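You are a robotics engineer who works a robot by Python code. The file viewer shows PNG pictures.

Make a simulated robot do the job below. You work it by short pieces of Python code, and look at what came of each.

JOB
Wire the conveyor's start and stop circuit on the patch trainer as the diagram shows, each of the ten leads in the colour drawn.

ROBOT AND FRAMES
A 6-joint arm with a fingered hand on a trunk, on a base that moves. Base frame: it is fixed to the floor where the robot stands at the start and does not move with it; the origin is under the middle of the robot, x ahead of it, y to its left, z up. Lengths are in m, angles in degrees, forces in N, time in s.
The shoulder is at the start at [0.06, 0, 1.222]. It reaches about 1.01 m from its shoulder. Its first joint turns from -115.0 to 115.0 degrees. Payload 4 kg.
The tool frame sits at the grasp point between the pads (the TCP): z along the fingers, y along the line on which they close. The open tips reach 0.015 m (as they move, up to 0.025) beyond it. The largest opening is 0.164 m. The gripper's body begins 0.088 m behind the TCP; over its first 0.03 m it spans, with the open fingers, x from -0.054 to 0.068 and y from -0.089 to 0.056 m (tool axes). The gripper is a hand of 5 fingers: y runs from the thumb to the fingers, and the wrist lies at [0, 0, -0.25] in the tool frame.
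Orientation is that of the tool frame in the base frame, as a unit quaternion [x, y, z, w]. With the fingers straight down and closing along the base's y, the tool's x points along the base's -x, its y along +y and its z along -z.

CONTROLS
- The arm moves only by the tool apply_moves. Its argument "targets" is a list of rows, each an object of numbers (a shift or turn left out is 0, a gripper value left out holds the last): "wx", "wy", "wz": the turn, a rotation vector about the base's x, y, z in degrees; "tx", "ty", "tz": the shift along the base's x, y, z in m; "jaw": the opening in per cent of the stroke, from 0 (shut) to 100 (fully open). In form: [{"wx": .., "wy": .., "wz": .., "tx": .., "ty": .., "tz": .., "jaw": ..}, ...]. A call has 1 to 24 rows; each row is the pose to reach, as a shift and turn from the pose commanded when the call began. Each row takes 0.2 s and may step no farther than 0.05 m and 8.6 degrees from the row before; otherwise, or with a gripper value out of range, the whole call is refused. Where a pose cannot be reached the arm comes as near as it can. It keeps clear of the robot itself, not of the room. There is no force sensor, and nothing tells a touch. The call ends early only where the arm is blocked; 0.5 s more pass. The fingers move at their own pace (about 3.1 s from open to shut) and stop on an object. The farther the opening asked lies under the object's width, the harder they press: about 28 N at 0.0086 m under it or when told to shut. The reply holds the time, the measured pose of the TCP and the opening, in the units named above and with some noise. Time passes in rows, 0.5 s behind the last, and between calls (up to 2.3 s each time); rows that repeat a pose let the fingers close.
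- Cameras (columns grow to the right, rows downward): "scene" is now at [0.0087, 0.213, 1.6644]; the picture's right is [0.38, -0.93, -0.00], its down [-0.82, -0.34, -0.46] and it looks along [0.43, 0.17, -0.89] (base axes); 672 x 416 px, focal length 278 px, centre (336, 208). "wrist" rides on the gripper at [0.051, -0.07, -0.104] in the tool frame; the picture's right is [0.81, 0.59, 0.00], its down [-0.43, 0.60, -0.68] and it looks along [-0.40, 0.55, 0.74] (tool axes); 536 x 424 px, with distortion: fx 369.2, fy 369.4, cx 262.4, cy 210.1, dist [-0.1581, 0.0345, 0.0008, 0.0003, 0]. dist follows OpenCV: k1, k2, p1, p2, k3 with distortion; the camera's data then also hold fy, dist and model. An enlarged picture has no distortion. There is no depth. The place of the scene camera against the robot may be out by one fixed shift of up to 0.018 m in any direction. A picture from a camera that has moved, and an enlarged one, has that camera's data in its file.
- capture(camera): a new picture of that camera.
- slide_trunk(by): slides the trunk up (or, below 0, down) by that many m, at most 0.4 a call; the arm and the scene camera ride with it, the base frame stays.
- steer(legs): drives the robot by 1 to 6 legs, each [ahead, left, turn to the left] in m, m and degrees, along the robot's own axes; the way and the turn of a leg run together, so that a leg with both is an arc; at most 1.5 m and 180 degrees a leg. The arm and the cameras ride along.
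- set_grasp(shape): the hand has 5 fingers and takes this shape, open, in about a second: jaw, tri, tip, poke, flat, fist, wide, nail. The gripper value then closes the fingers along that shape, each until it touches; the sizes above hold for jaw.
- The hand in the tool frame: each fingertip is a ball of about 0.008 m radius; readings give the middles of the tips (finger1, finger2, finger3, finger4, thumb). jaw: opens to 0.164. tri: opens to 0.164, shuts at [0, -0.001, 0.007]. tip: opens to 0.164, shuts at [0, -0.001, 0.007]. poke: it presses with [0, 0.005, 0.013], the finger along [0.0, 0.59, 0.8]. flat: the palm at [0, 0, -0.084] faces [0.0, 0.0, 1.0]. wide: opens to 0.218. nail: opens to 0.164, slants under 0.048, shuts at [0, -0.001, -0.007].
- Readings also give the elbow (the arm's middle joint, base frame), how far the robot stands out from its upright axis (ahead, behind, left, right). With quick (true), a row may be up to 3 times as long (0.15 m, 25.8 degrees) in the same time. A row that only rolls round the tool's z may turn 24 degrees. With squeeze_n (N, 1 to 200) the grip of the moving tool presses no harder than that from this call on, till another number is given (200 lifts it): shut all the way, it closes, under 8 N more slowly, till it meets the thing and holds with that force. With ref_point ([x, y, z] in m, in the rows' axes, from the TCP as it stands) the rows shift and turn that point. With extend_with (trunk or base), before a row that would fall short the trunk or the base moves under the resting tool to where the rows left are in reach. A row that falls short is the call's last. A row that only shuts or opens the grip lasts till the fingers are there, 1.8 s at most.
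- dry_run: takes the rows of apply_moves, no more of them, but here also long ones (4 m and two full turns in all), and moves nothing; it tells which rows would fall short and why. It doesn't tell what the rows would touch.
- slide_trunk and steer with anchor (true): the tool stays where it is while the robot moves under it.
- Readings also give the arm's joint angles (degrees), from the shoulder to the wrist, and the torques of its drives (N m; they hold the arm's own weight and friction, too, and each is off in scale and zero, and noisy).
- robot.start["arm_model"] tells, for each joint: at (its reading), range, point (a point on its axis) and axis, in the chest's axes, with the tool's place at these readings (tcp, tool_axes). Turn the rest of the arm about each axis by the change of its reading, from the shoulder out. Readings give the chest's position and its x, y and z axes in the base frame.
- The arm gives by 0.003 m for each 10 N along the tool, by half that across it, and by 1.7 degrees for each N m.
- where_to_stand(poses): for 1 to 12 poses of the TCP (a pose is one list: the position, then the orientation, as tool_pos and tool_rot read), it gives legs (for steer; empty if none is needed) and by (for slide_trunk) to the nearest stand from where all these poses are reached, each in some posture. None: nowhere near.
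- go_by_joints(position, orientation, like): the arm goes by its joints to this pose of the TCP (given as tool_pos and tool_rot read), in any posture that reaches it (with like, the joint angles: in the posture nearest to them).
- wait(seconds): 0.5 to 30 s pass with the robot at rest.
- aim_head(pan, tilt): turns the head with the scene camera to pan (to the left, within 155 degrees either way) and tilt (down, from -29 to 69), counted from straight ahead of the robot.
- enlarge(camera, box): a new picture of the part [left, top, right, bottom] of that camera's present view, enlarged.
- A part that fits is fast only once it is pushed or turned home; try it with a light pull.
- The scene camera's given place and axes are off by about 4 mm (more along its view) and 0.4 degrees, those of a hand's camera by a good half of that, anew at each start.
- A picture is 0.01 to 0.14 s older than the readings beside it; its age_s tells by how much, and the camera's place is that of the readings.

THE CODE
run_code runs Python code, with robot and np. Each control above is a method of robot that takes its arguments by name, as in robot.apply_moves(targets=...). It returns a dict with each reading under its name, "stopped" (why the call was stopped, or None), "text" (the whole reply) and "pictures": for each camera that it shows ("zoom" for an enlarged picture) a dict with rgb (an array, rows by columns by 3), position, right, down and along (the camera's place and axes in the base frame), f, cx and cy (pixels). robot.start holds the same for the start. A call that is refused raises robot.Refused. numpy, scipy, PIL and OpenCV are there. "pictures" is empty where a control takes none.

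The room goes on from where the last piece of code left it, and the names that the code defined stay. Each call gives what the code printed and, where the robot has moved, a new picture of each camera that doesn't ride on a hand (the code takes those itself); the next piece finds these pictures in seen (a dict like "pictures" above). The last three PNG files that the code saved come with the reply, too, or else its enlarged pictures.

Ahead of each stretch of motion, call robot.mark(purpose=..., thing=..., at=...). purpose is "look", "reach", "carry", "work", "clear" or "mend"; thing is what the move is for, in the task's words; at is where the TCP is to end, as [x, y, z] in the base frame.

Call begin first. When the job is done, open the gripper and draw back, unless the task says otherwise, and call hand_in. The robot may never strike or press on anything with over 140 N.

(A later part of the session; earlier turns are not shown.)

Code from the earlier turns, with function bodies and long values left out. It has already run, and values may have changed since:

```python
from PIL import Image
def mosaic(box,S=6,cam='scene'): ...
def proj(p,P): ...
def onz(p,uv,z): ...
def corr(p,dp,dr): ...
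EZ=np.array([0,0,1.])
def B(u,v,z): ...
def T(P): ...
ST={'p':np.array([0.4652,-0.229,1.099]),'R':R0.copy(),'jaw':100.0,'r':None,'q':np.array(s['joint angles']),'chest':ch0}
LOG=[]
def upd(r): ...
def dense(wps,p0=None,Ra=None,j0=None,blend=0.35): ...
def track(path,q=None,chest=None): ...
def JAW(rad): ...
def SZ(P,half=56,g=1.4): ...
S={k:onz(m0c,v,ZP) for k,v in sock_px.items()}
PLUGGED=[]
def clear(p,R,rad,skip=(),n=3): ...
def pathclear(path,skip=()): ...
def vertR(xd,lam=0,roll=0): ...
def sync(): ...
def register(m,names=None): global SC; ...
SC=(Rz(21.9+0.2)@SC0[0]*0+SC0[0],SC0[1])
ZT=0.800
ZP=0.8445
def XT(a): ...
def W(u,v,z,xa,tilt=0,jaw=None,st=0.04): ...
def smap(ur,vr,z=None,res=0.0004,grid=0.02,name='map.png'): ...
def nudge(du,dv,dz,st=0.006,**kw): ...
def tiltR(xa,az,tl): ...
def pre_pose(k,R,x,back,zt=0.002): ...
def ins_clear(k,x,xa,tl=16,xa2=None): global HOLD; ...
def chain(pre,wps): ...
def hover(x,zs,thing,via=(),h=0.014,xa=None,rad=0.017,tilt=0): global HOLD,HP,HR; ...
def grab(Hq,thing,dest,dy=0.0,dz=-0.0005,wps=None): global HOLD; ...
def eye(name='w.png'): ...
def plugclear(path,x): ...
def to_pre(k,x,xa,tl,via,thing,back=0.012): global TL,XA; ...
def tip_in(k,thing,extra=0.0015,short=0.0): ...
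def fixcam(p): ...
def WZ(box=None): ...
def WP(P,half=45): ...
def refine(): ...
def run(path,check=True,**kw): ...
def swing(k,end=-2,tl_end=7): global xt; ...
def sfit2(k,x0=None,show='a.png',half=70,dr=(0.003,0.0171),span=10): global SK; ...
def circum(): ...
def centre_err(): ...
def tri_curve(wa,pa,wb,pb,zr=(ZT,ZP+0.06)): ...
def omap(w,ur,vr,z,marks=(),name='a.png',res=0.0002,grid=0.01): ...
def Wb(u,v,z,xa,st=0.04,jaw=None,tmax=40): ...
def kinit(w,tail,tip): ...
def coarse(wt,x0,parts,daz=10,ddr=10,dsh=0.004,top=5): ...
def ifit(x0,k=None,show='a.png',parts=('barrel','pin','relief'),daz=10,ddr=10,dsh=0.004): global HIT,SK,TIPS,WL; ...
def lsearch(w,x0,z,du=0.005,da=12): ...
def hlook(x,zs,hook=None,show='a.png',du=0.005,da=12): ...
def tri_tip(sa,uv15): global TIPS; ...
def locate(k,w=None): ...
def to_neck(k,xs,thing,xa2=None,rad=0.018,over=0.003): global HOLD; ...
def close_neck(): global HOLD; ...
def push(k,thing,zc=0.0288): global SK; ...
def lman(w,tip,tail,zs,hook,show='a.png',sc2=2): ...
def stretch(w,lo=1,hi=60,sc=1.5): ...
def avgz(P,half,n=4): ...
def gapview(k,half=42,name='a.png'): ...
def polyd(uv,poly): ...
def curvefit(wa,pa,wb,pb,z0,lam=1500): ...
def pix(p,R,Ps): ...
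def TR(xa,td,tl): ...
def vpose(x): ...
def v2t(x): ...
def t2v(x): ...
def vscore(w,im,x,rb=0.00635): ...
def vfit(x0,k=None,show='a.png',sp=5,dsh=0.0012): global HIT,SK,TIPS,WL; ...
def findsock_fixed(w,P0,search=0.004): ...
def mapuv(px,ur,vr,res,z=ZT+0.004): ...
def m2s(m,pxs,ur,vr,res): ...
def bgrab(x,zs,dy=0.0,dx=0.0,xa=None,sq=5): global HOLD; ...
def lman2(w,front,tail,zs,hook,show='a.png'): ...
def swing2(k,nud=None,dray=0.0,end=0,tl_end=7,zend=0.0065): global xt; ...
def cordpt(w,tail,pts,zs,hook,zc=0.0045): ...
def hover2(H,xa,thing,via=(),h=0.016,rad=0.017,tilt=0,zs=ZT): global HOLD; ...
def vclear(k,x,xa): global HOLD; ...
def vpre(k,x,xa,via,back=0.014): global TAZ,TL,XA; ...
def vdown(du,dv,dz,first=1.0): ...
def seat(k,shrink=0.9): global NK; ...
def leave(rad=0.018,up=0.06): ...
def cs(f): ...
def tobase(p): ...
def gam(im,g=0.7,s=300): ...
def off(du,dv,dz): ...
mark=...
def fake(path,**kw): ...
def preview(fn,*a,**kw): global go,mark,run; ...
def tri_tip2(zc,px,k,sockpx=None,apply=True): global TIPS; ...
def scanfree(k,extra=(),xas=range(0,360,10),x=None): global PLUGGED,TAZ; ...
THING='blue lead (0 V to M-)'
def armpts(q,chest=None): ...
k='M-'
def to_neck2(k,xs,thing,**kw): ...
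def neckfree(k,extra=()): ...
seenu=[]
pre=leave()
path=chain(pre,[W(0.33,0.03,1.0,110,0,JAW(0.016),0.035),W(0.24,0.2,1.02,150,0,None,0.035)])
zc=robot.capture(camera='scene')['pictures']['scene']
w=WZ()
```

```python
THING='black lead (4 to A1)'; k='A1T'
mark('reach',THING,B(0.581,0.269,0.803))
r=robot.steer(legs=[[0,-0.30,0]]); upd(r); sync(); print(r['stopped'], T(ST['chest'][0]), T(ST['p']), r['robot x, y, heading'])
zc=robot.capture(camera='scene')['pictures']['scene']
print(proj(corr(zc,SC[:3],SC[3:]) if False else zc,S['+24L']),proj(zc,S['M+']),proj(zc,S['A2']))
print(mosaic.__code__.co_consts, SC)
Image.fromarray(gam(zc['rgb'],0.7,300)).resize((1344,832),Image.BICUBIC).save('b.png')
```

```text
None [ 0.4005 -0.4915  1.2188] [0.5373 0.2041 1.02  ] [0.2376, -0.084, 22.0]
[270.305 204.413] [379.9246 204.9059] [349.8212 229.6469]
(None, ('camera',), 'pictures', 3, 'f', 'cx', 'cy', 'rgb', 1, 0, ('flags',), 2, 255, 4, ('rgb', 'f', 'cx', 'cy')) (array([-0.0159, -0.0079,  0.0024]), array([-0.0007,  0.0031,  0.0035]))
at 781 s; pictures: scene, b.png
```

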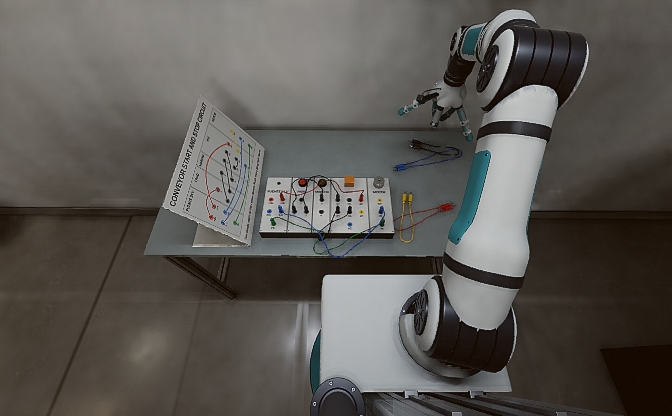

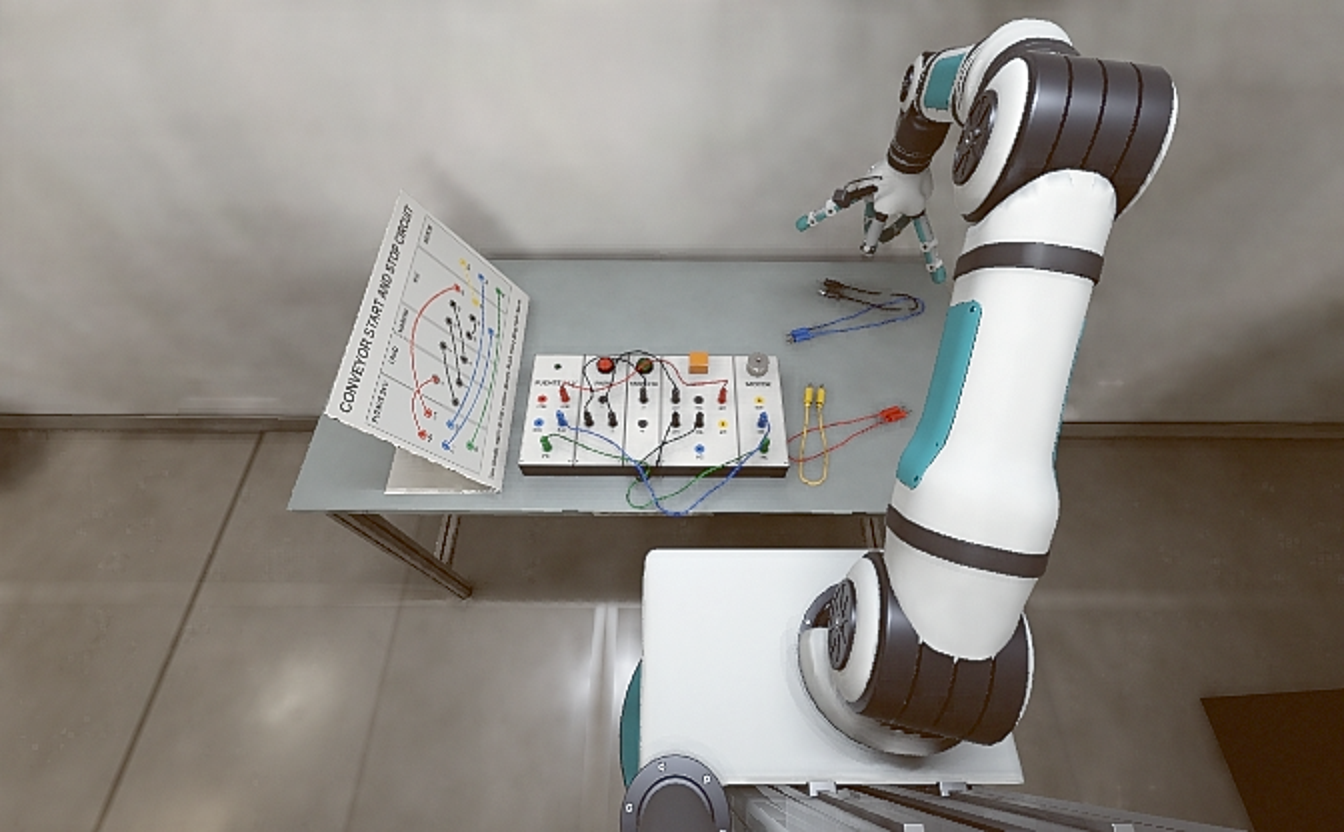

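```python
SCold=SC
register(mosaic([255,170,400,245]))
m=smap((-0.06,0.44),(-0.22,0.14),z=ZP,res=0.0005)
m2=smap((0.40,0.76),(-0.16,0.36),z=0.804,res=0.0005,name='a.png')
m3=smap((0.39,0.66),(-0.15,0.09),z=0.802,res=0.00027,grid=0.01,name='b.png')
```

```text
reg 8 [-0.0148 -0.0065  0.0005] [-0.0958  0.1462  0.1703] rms px 0.04
at 781 s; pictures: map.png, a.png, b.png
```

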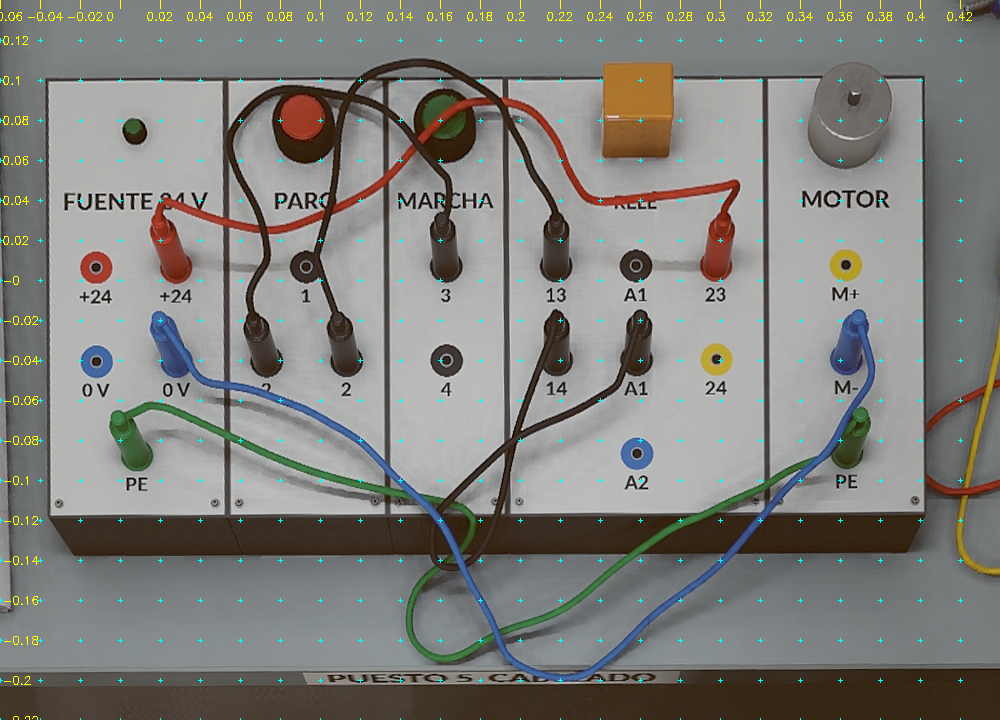

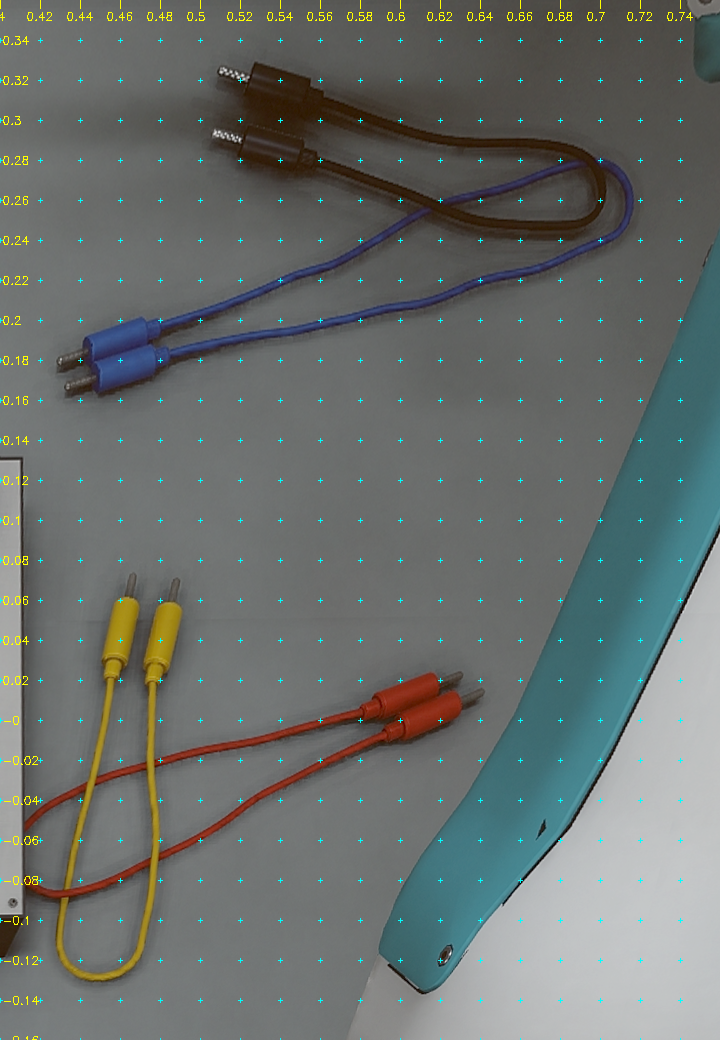

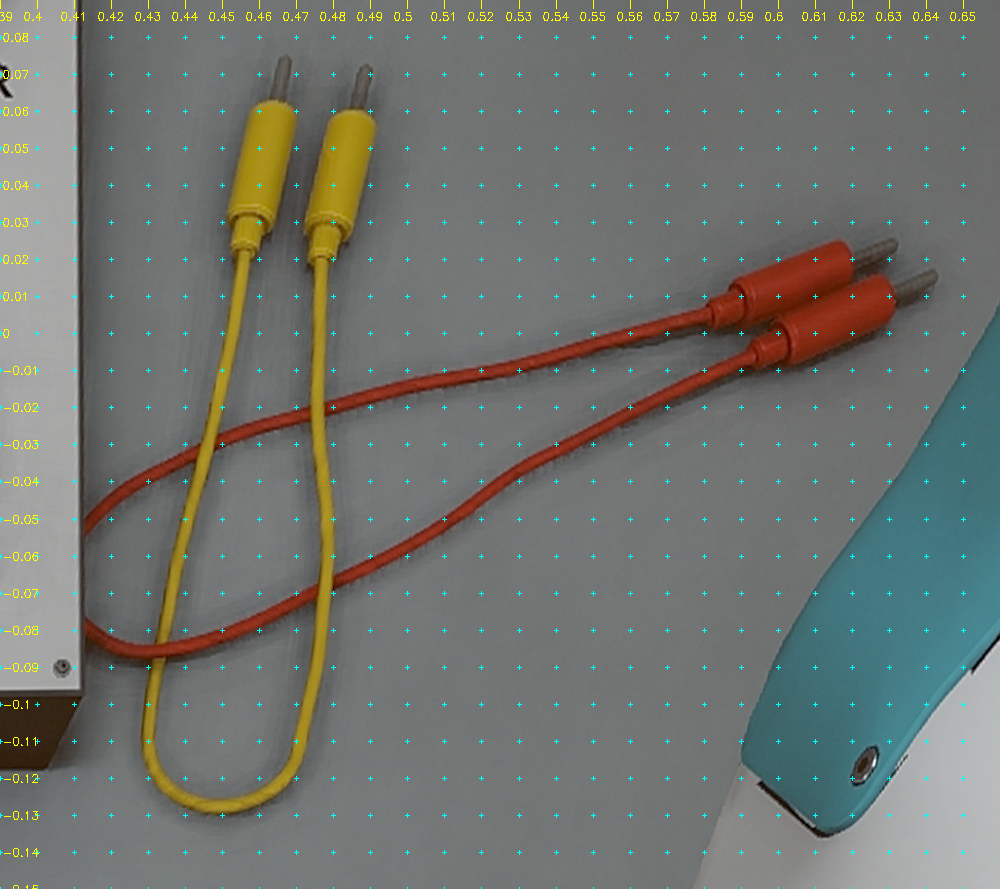

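```python
H=B(0.5825,0.2725,ZT+0.003)
print(clear(*W(0.5825,0.2725,0.803,163)[:2],0.015,skip=('bench',)))
hover2(H,163,THING,[],0.016,0.015)
w=WZ(); Image.fromarray(gam(w['rgb'],0.7,300)).resize((1072,848),Image.BICUBIC).save('w.png')
rgb=w['rgb'].astype(float).mean(2)[20:260,140:480]; Image.fromarray(np.clip((rgb-15)*3,0,255).astype(np.uint8)).resize((1020,720),Image.BICUBIC).save('b.png')
```

```text
[(0.0507, 'wall', 'f54'), (0.1576, 'box', 'cam'), (0.1755, 'motor', 'cam')]
7 [((0.004, 'bench', 'tip54'), 6), ((0.0217, 'bench', 'tip54'), 5)] [(0.0507, 'wall', 'f54'), (0.1576, 'box', 'cam'), (0.1755, 'motor', 'cam')]
t 782.6 err mm [ 2.5  1.7 -3.3] deg 0.32 w 0.0143 q [15 82 36  0 62  2]
at 783 s; pictures: scene, w.png, b.png
```

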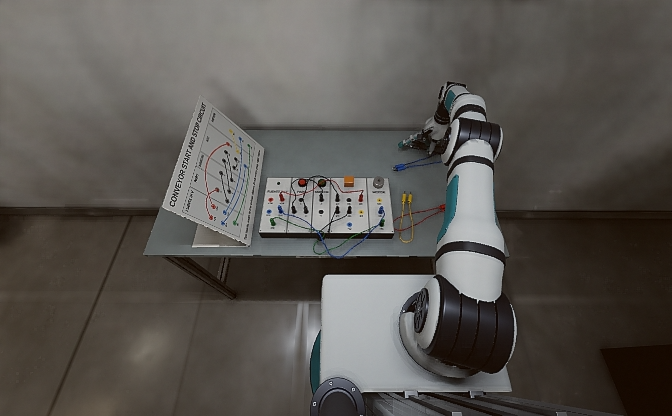

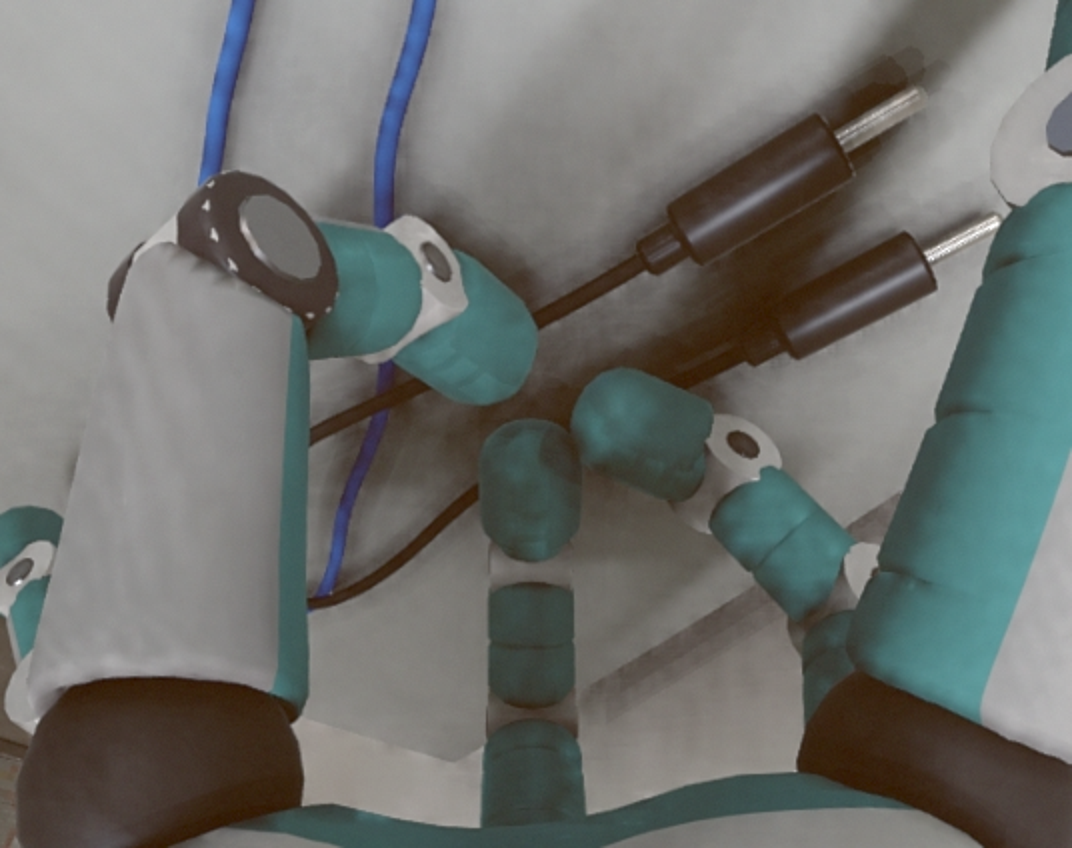

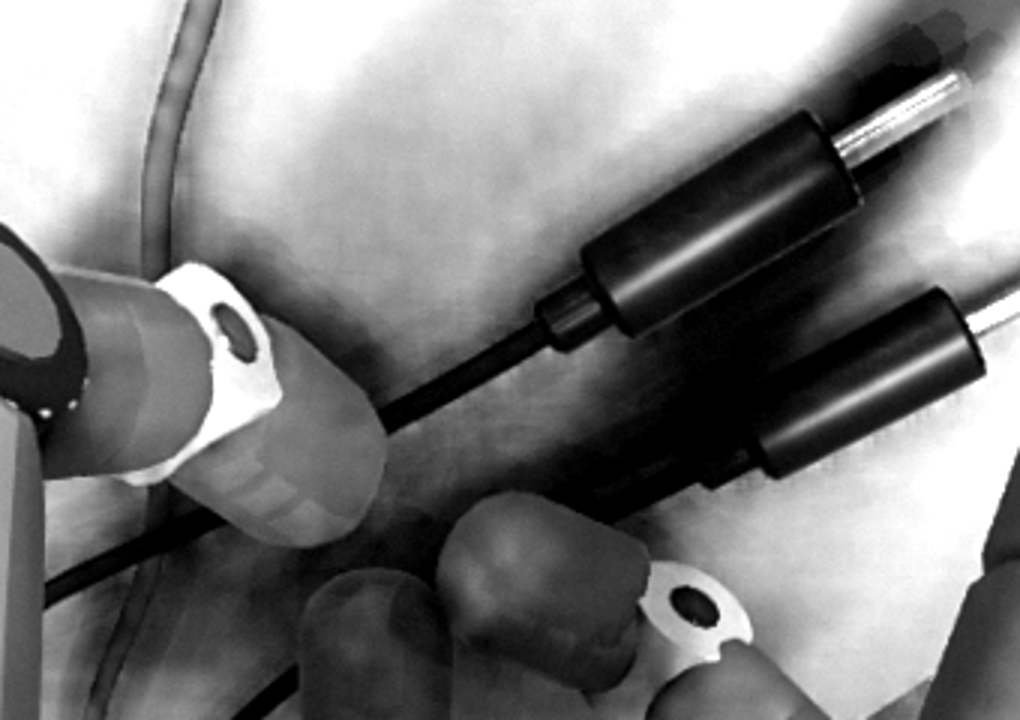

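```python
xg,Hq=lman(w,(923,95),(645,260),ZT,0.036)
wps=[Wb(0.57,0.262,0.94,163,st=0.03),Wb(0.515,0.25,1.085,166,st=0.03),Wb(0.46,0.24,1.135,172,st=0.025),Wb(0.36,0.225,1.14,190,st=0.03),Wb(0.30,0.21,1.14,210,st=0.02)]
pth=dense(wps,p0=B(0.582,0.272,0.843)); print(track(pth)[1:],pathclear(pth,skip=('bench',)))
grab(Hq,THING,wps[-1][0],dz=0.001,wps=wps)
w=eye()
zc=SZ(B(0.36,0.24,0.93),half=75); Image.fromarray(gam(zc['rgb'])).save('b.png')
```

```text
len 52.3
plug [  0.5351   0.2827 164.1833] [  0.5347   0.2828 164.3174] sc 0.52 hook in tool [-0.7 -5.3 12.7] rear in tool [35.3 -6.1  9.5]
(np.float64(9.125059872376632), np.float64(13.15618480092381)) [((0.0542, 'wall', 'f54'), 0), ((0.0572, 'wall', 'f54'), 1)]
t 784.7 err mm [1.8 2.4 0.2] deg 0.44 w 0.0002 q [15 82 38  0 59  2]
tips r [118.6   6.7   7.4 118.3   9.6] az [ -18.2   45.6  138.8 -162.3  -90. ] z [-10.8  -3.6  -3.9 -11.2  -5. ] tcp [0.5834 0.2696 0.8042] tq [-0.43, -37.54, -0.19, -8.03]
t 790.5 err mm [ 1.2 -0.1 -0.7] deg 0.48 w 0.0002 q [ -8  36  73   0  68 -21]
at 793 s; pictures: scene, a.png, w.png, b.png
```

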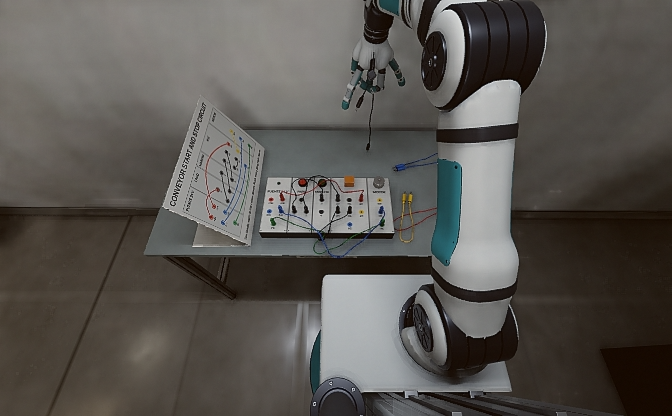

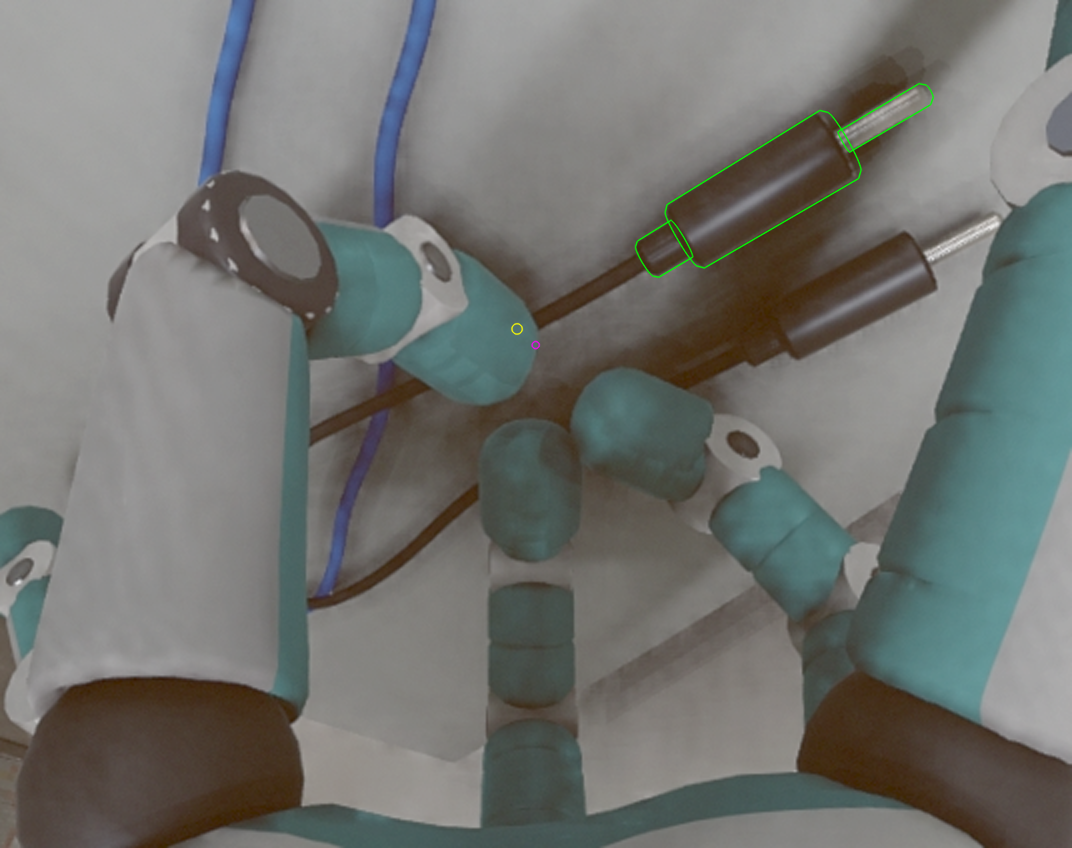

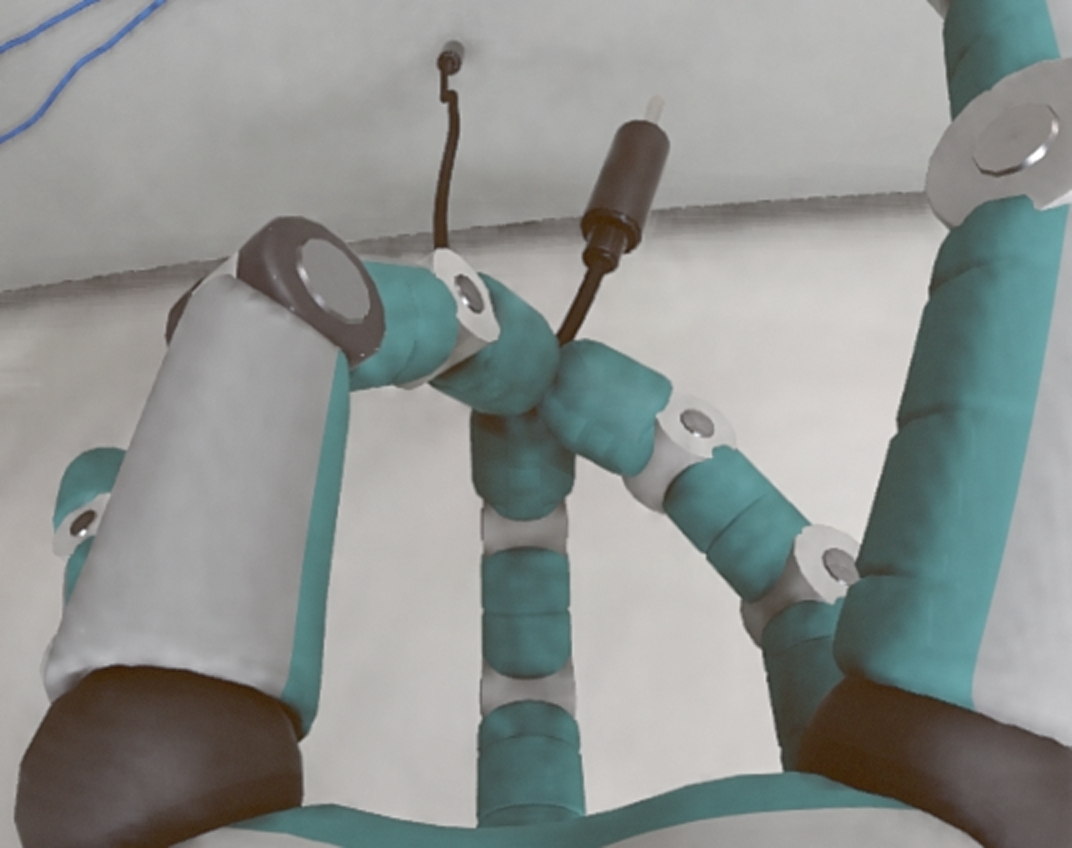

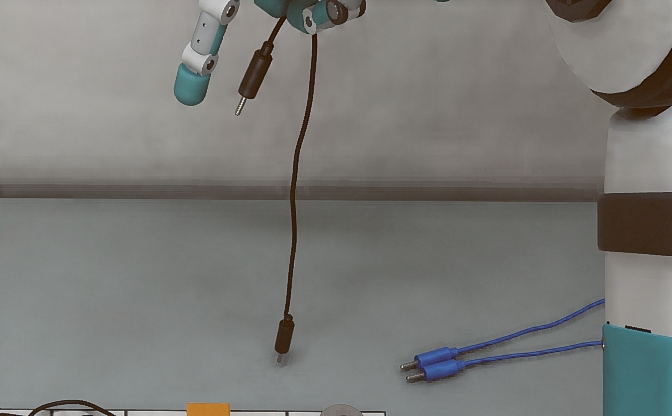

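```python
print(T(onz(zc,(280,364),0.8)))
x0=kinit(w,(601,260),(657,97)); xt=ifit(x0,None,daz=4,ddr=4,dsh=0.002)
TAZ=xt[4]
for xa in (255,260,265,270,275,280,285,290):
    print(xa, ins_clear(k,xt,xa,7), ins_clear(k,xt,xa,12))
```

```text
[0.325  0.1839 0.8   ]
kinit [19.2 -6.7 16.1] [66.8 -4.4] 0.48 px 2.7
tail [18.3 -4.8 19.1] droop,az [65.4 -6.5] sc 0.54 rb 6.24 lean 23.3 dir -151
255 ((0.0021, 'plug 23', 'f270', 7), 29) ((0.0021, 'plug 23', 'f270', 7), 26)
260 ((0.0015, 'plug 23', 'f270', 7), 28) ((0.0015, 'plug 23', 'f270', 7), 26)
265 ((0.0014, 'plug 23', 'f270', 7), 28) ((0.0014, 'plug 23', 'f270', 7), 26)
270 ((0.0018, 'plug 23', 'f270', 7), 28) ((0.0018, 'plug 23', 'f270', 7), 26)
275 ((0.0027, 'plug 23', 'f270', 7), 28) ((0.0027, 'plug 23', 'f270', 7), 25)
280 ((0.004, 'plug 23', 'f270', 7), 28) ((0.004, 'plug 23', 'f270', 7), 25)
285 ((0.005, 'relay', 'f198', 5), 28) ((0.005, 'relay', 'f198', 5), 25)
290 ((0.0031, 'plug 13', 'f126', 7), 28) ((0.0031, 'plug 13', 'f126', 7), 25)
at 802 s; pictures: a.png
```

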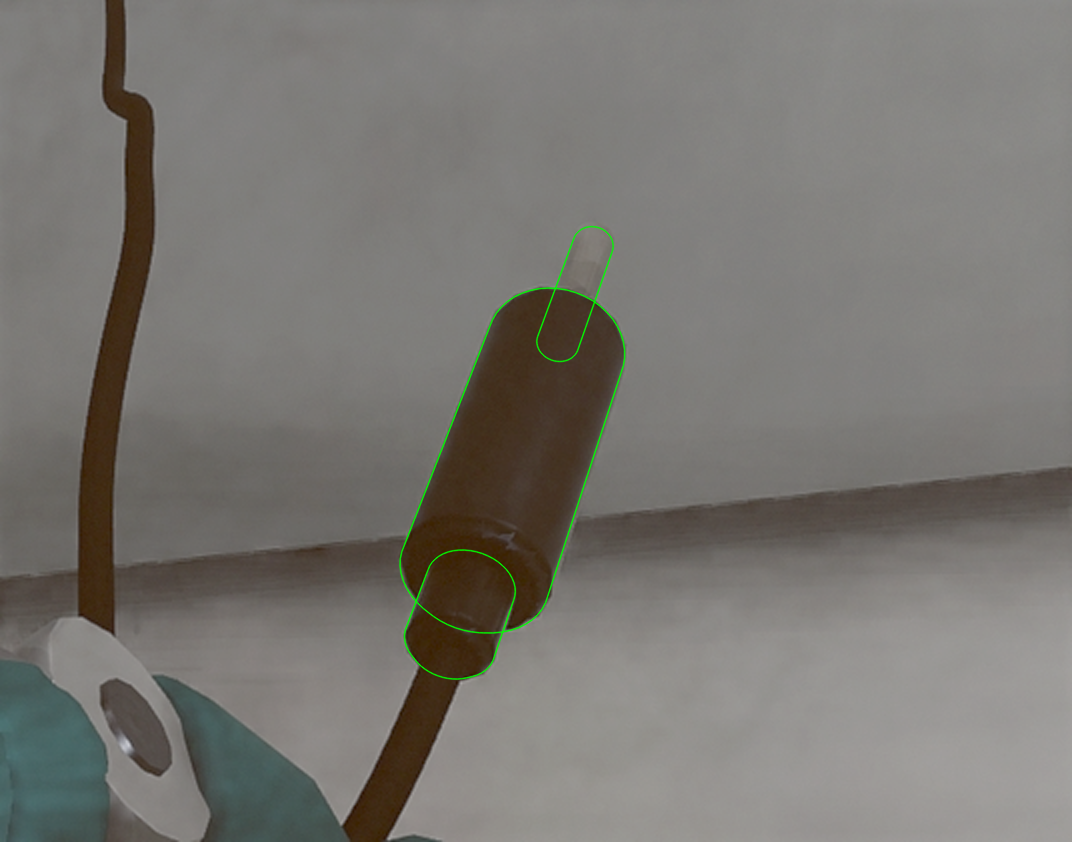

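```python
XA=283; TL=7; R1=tiltR(XA,TAZ,TL)
P1=pre_pose(k,R1,xt,0.012); pT=T(P1); print(np.round(pT,4))
wps=[Wb(0.285,0.255,1.15,225,st=0.02),Wb(0.275,0.268,1.135,236,st=0.015),Wb(0.268,0.245,1.075,248,st=0.022),Wb(0.258,0.16,1.01,266,st=0.03),
     (B(pT[0]-0.002,pT[1]+0.032,0.965),R1,None,0.025),(B(pT[0]-0.002,pT[1]+0.022,pT[2]+0.004),R1,None,0.016),(P1,R1,None,0.009)]
path=dense(wps); print(len(path),track(path)[1:],pathclear(path),plugclear(path,xt))
mark('carry',THING,P1); run(path)
xt=ifit(xt,k)
zc=SZ(S[k]+np.array([0,0,0.025]),half=24); Image.fromarray(gam(zc['rgb'])).save('b.png')
m=smap((0.1,0.5),(-0.1,0.38),z=0.805,res=0.0006)
```

```text
[0.2493 0.0356 0.9282]
20 (np.float64(6.351438981863595), np.float64(13.10649842433051)) [((0.0358, 'plug 13', 'tip54'), 19), ((0.0359, 'plug 23', 'tip-18'), 17)] [(0.011, 'box', 19), (0.0125, 'box', 18)]
t 806.7 err mm [1.  0.5 0.2] deg 0.18 w 0.0002 q [-17  31 117   1  25 -86]
tail [18.1 -3.6 20.6] droop,az [62.8 -5.6] sc 0.53 rb 6.26 lean 20.4 dir -72
 sock off [-0.8  0.1] r 8.24 ok 0.43 | tip-sock [ 5.7 -2.9 12.5] ray hit-sock [ 0.8 -2.1] tcp-sock [-6.6 28.7 84. ]
at 810 s; pictures: scene, a.png, b.png, map.png
```

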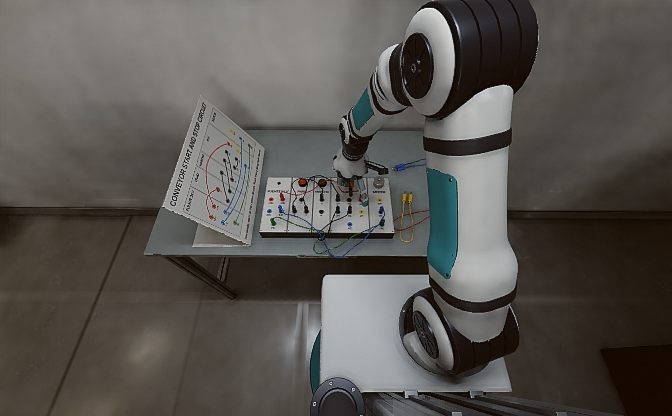

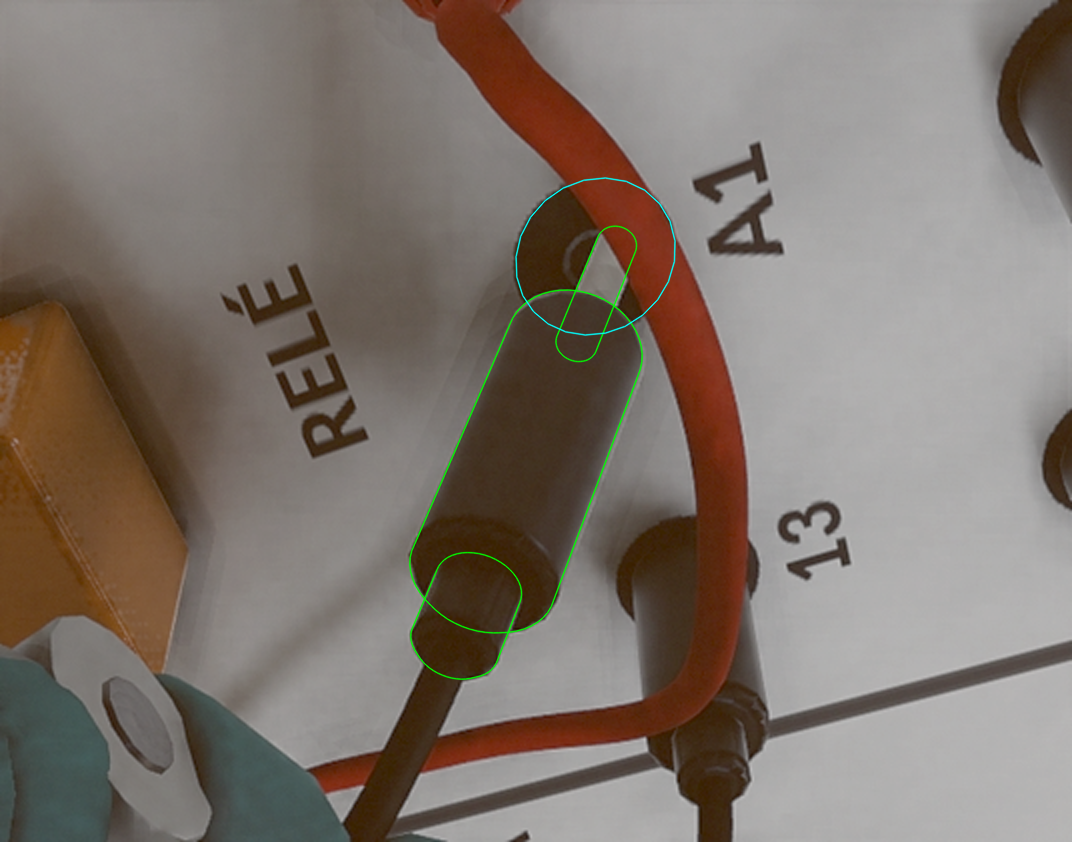

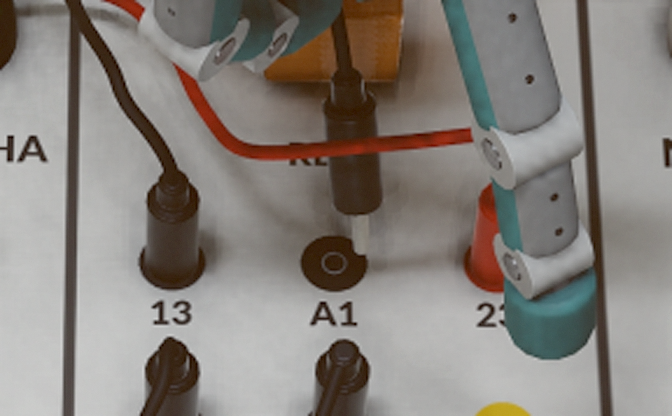

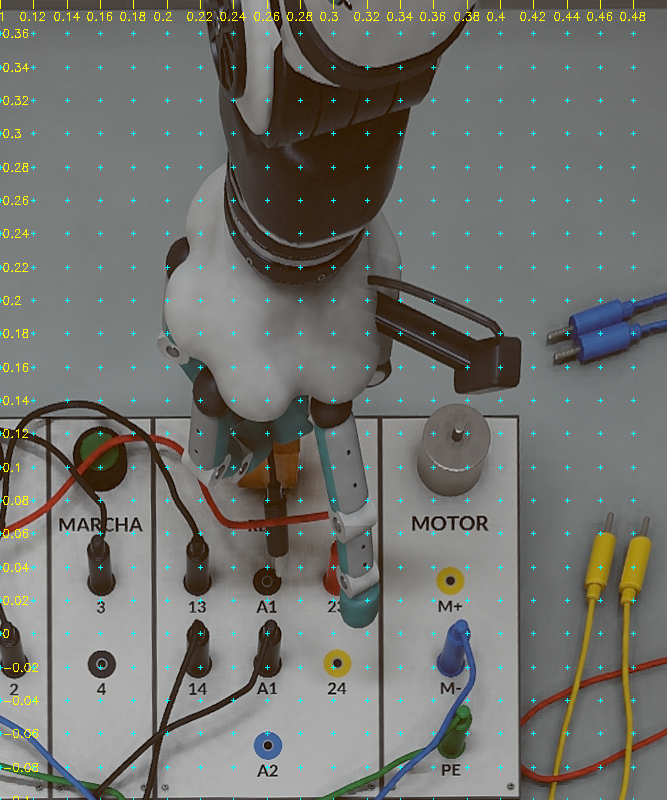

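```python
tri_tip2(zc,(360,251),k,(334,263))
tip_in(k,THING,extra=0.0025)
x_=ifit(xt,k,daz=4,ddr=6,dsh=0.001)
zc=SZ(S[k]+np.array([0,0,0.012]),half=16); Image.fromarray(gam(zc['rgb'])).save('b.png')
```

```text
scene [ 5.8 -3.4 11.3] wrist [ 5.2 -2.9 11.5] dray mm 1.1
move [ -6.2   3.  -12.3]
t 811.1 err mm [ 1.7  0.7 -1.5] deg 0.21 w 0.0002 q [-18  33 116   1  24 -85]
tail [17.9 -3.4 21.4] droop,az [62.3 -6.3] sc 0.55 rb 6.32 lean 20.9 dir -71
 sock off [-0.3  0.1] r 8.47 ok 0.46 | tip-sock [-0.3  0.2 -2.1] ray hit-sock [ 1.3 -0. ] tcp-sock [-12.7  31.9  69.9]
at 812 s; pictures: scene, a.png, b.png
```

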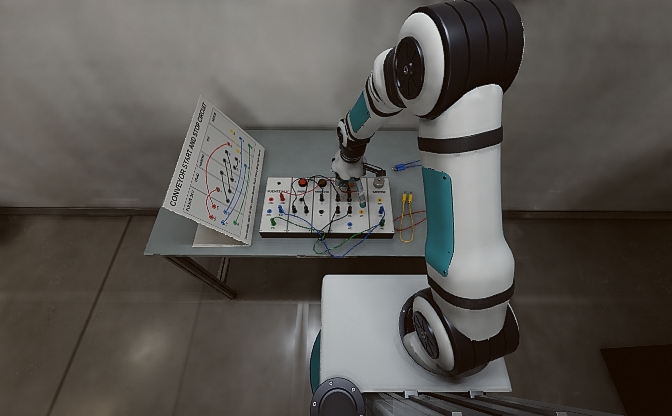

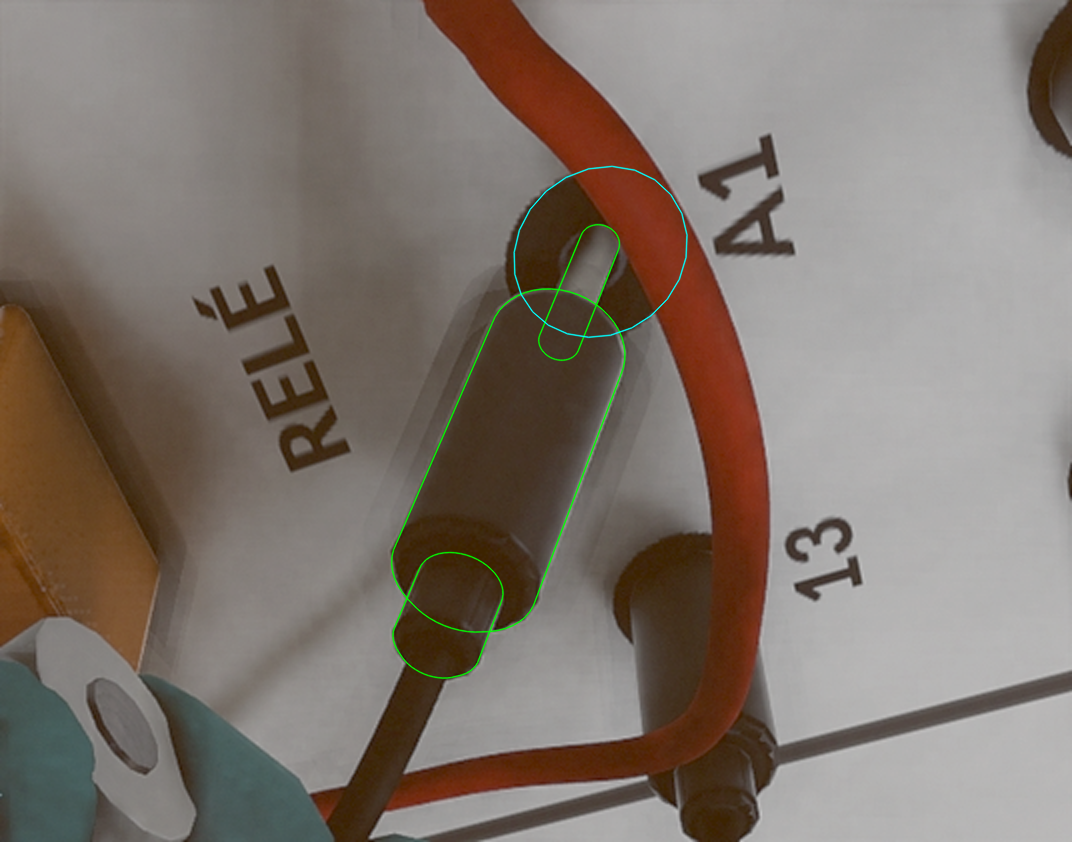

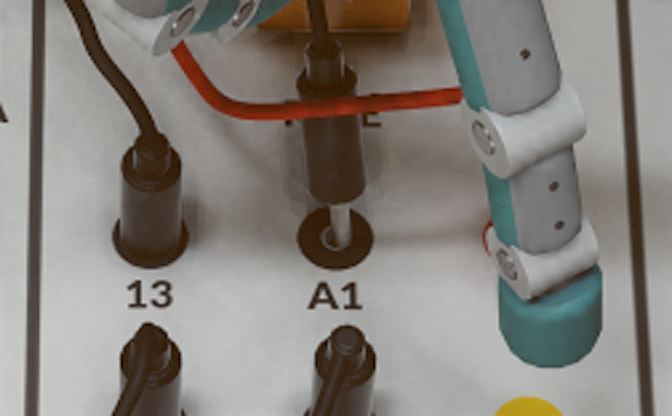

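```python
zs=[SZ(S[k]+np.array([0,0,0.012]),half=16) for i in range(4)]
av=np.mean([z_['rgb'].astype(float) for z_ in zs],0)
c=av[190:280,285:385]; c=np.clip((c-c.min())/(np.percentile(c,90)-c.min()),0,1)**0.6*255
Image.fromarray(c.astype(np.uint8)).resize((1000,900),Image.BICUBIC).save('b.png')
zw=WP(S[k],22); c=zw['rgb'].astype(float); c=np.clip((c-c.min())/(np.percentile(c,90)-c.min()),0,1)**0.6*255
Image.fromarray(c.astype(np.uint8)).resize((1072,848),Image.BICUBIC).save('a.png')
```

```text
at 812 s; pictures: b.png, a.png
```

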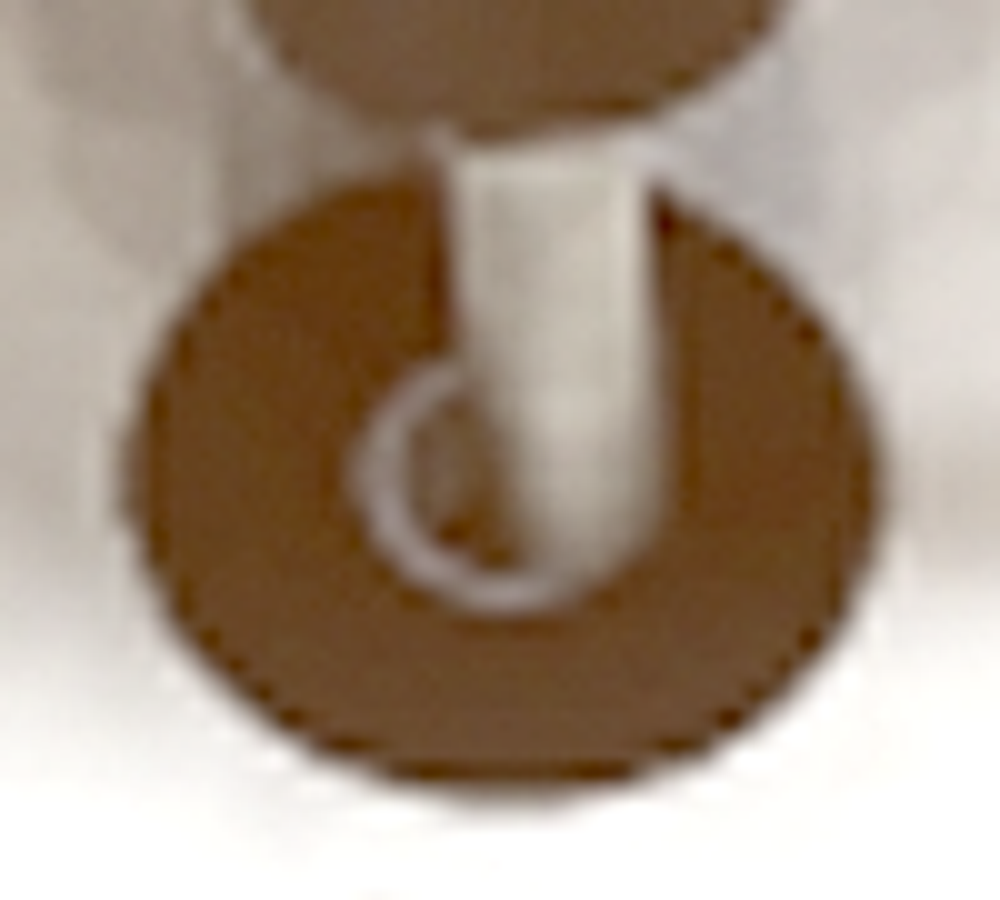

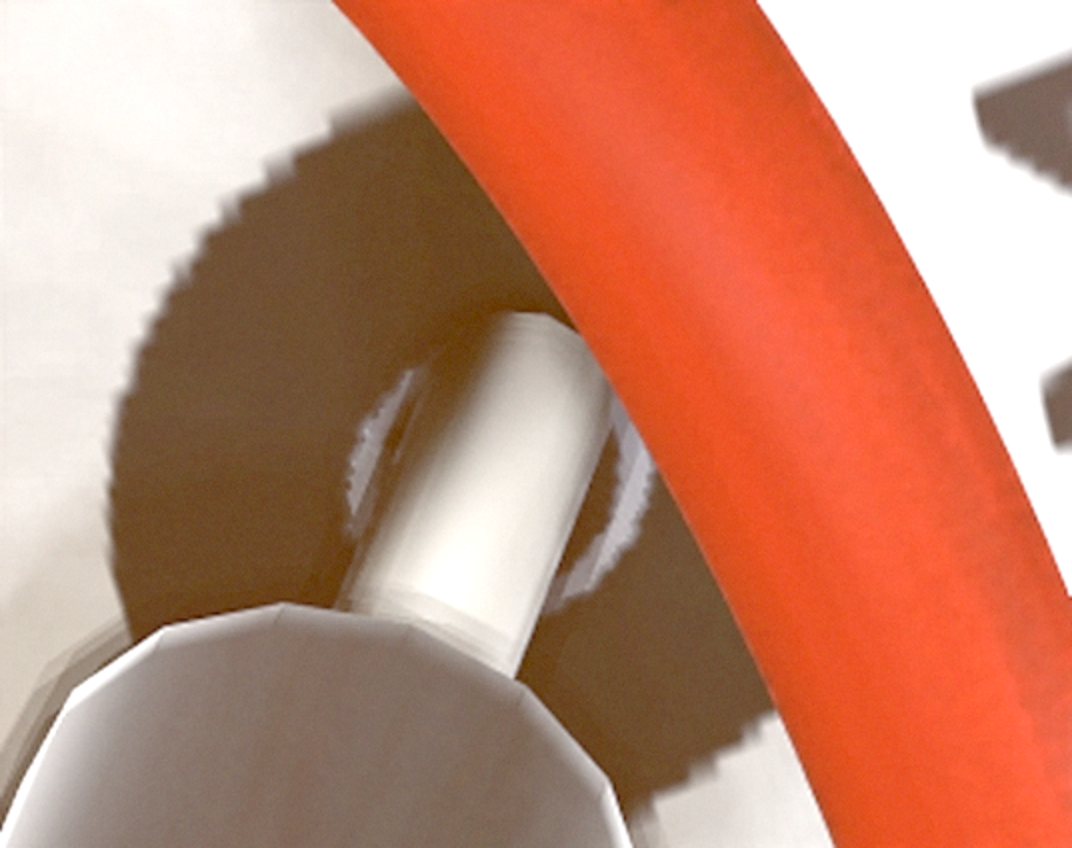

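```python
mark('work',THING,ST['p']); nudge(-1.9,0.7,-1.5,st=0.003)
def closeup(k):
    zs=[SZ(S[k]+np.array([0,0,0.012]),half=16) for i in range(3)]
    av=np.mean([z_['rgb'].astype(float) for z_ in zs],0); cx_,cy_=np.round(proj(zs[0],S[k])).astype(int)
    c=av[max(cy_-60,0):cy_+45,cx_-50:cx_+50]; c=np.clip((c-c.min())/(np.percentile(c,90)-c.min()),0,1)**0.6*255
    i1=Image.fromarray(c.astype(np.uint8)).resize((600,630),Image.BICUBIC)
    zw=WP(S[k],22); c=zw['rgb'].astype(float); c=np.clip((c-c.min())/(np.percentile(c,90)-c.min()),0,1)**0.6*255
    i2=Image.fromarray(c.astype(np.uint8)).resize((796,630),Image.BICUBIC)
    o=Image.new('RGB',(1396,630)); o.paste(i1,(0,0)); o.paste(i2,(600,0)); o.save('b.png')
x_=ifit(xt,k,daz=4,ddr=6,dsh=0.001)
closeup(k)
```

```text
t 812.5 err mm [ 1.6  0.3 -0.3] deg 0.21 w 0.0002 q [-18  34 116   0  24 -85]
tail [17.4 -2.8 22.6] droop,az [60.8 -9.8] sc 0.54 rb 6.33 lean 22.4 dir -66
 sock off [-0.3 -1. ] r 8.43 ok 0.44 | tip-sock [-1.2  1.5 -3. ] ray hit-sock [0.7 1.2] tcp-sock [-14.8  33.4  69.6]
at 813 s; pictures: scene, a.png, b.png
```

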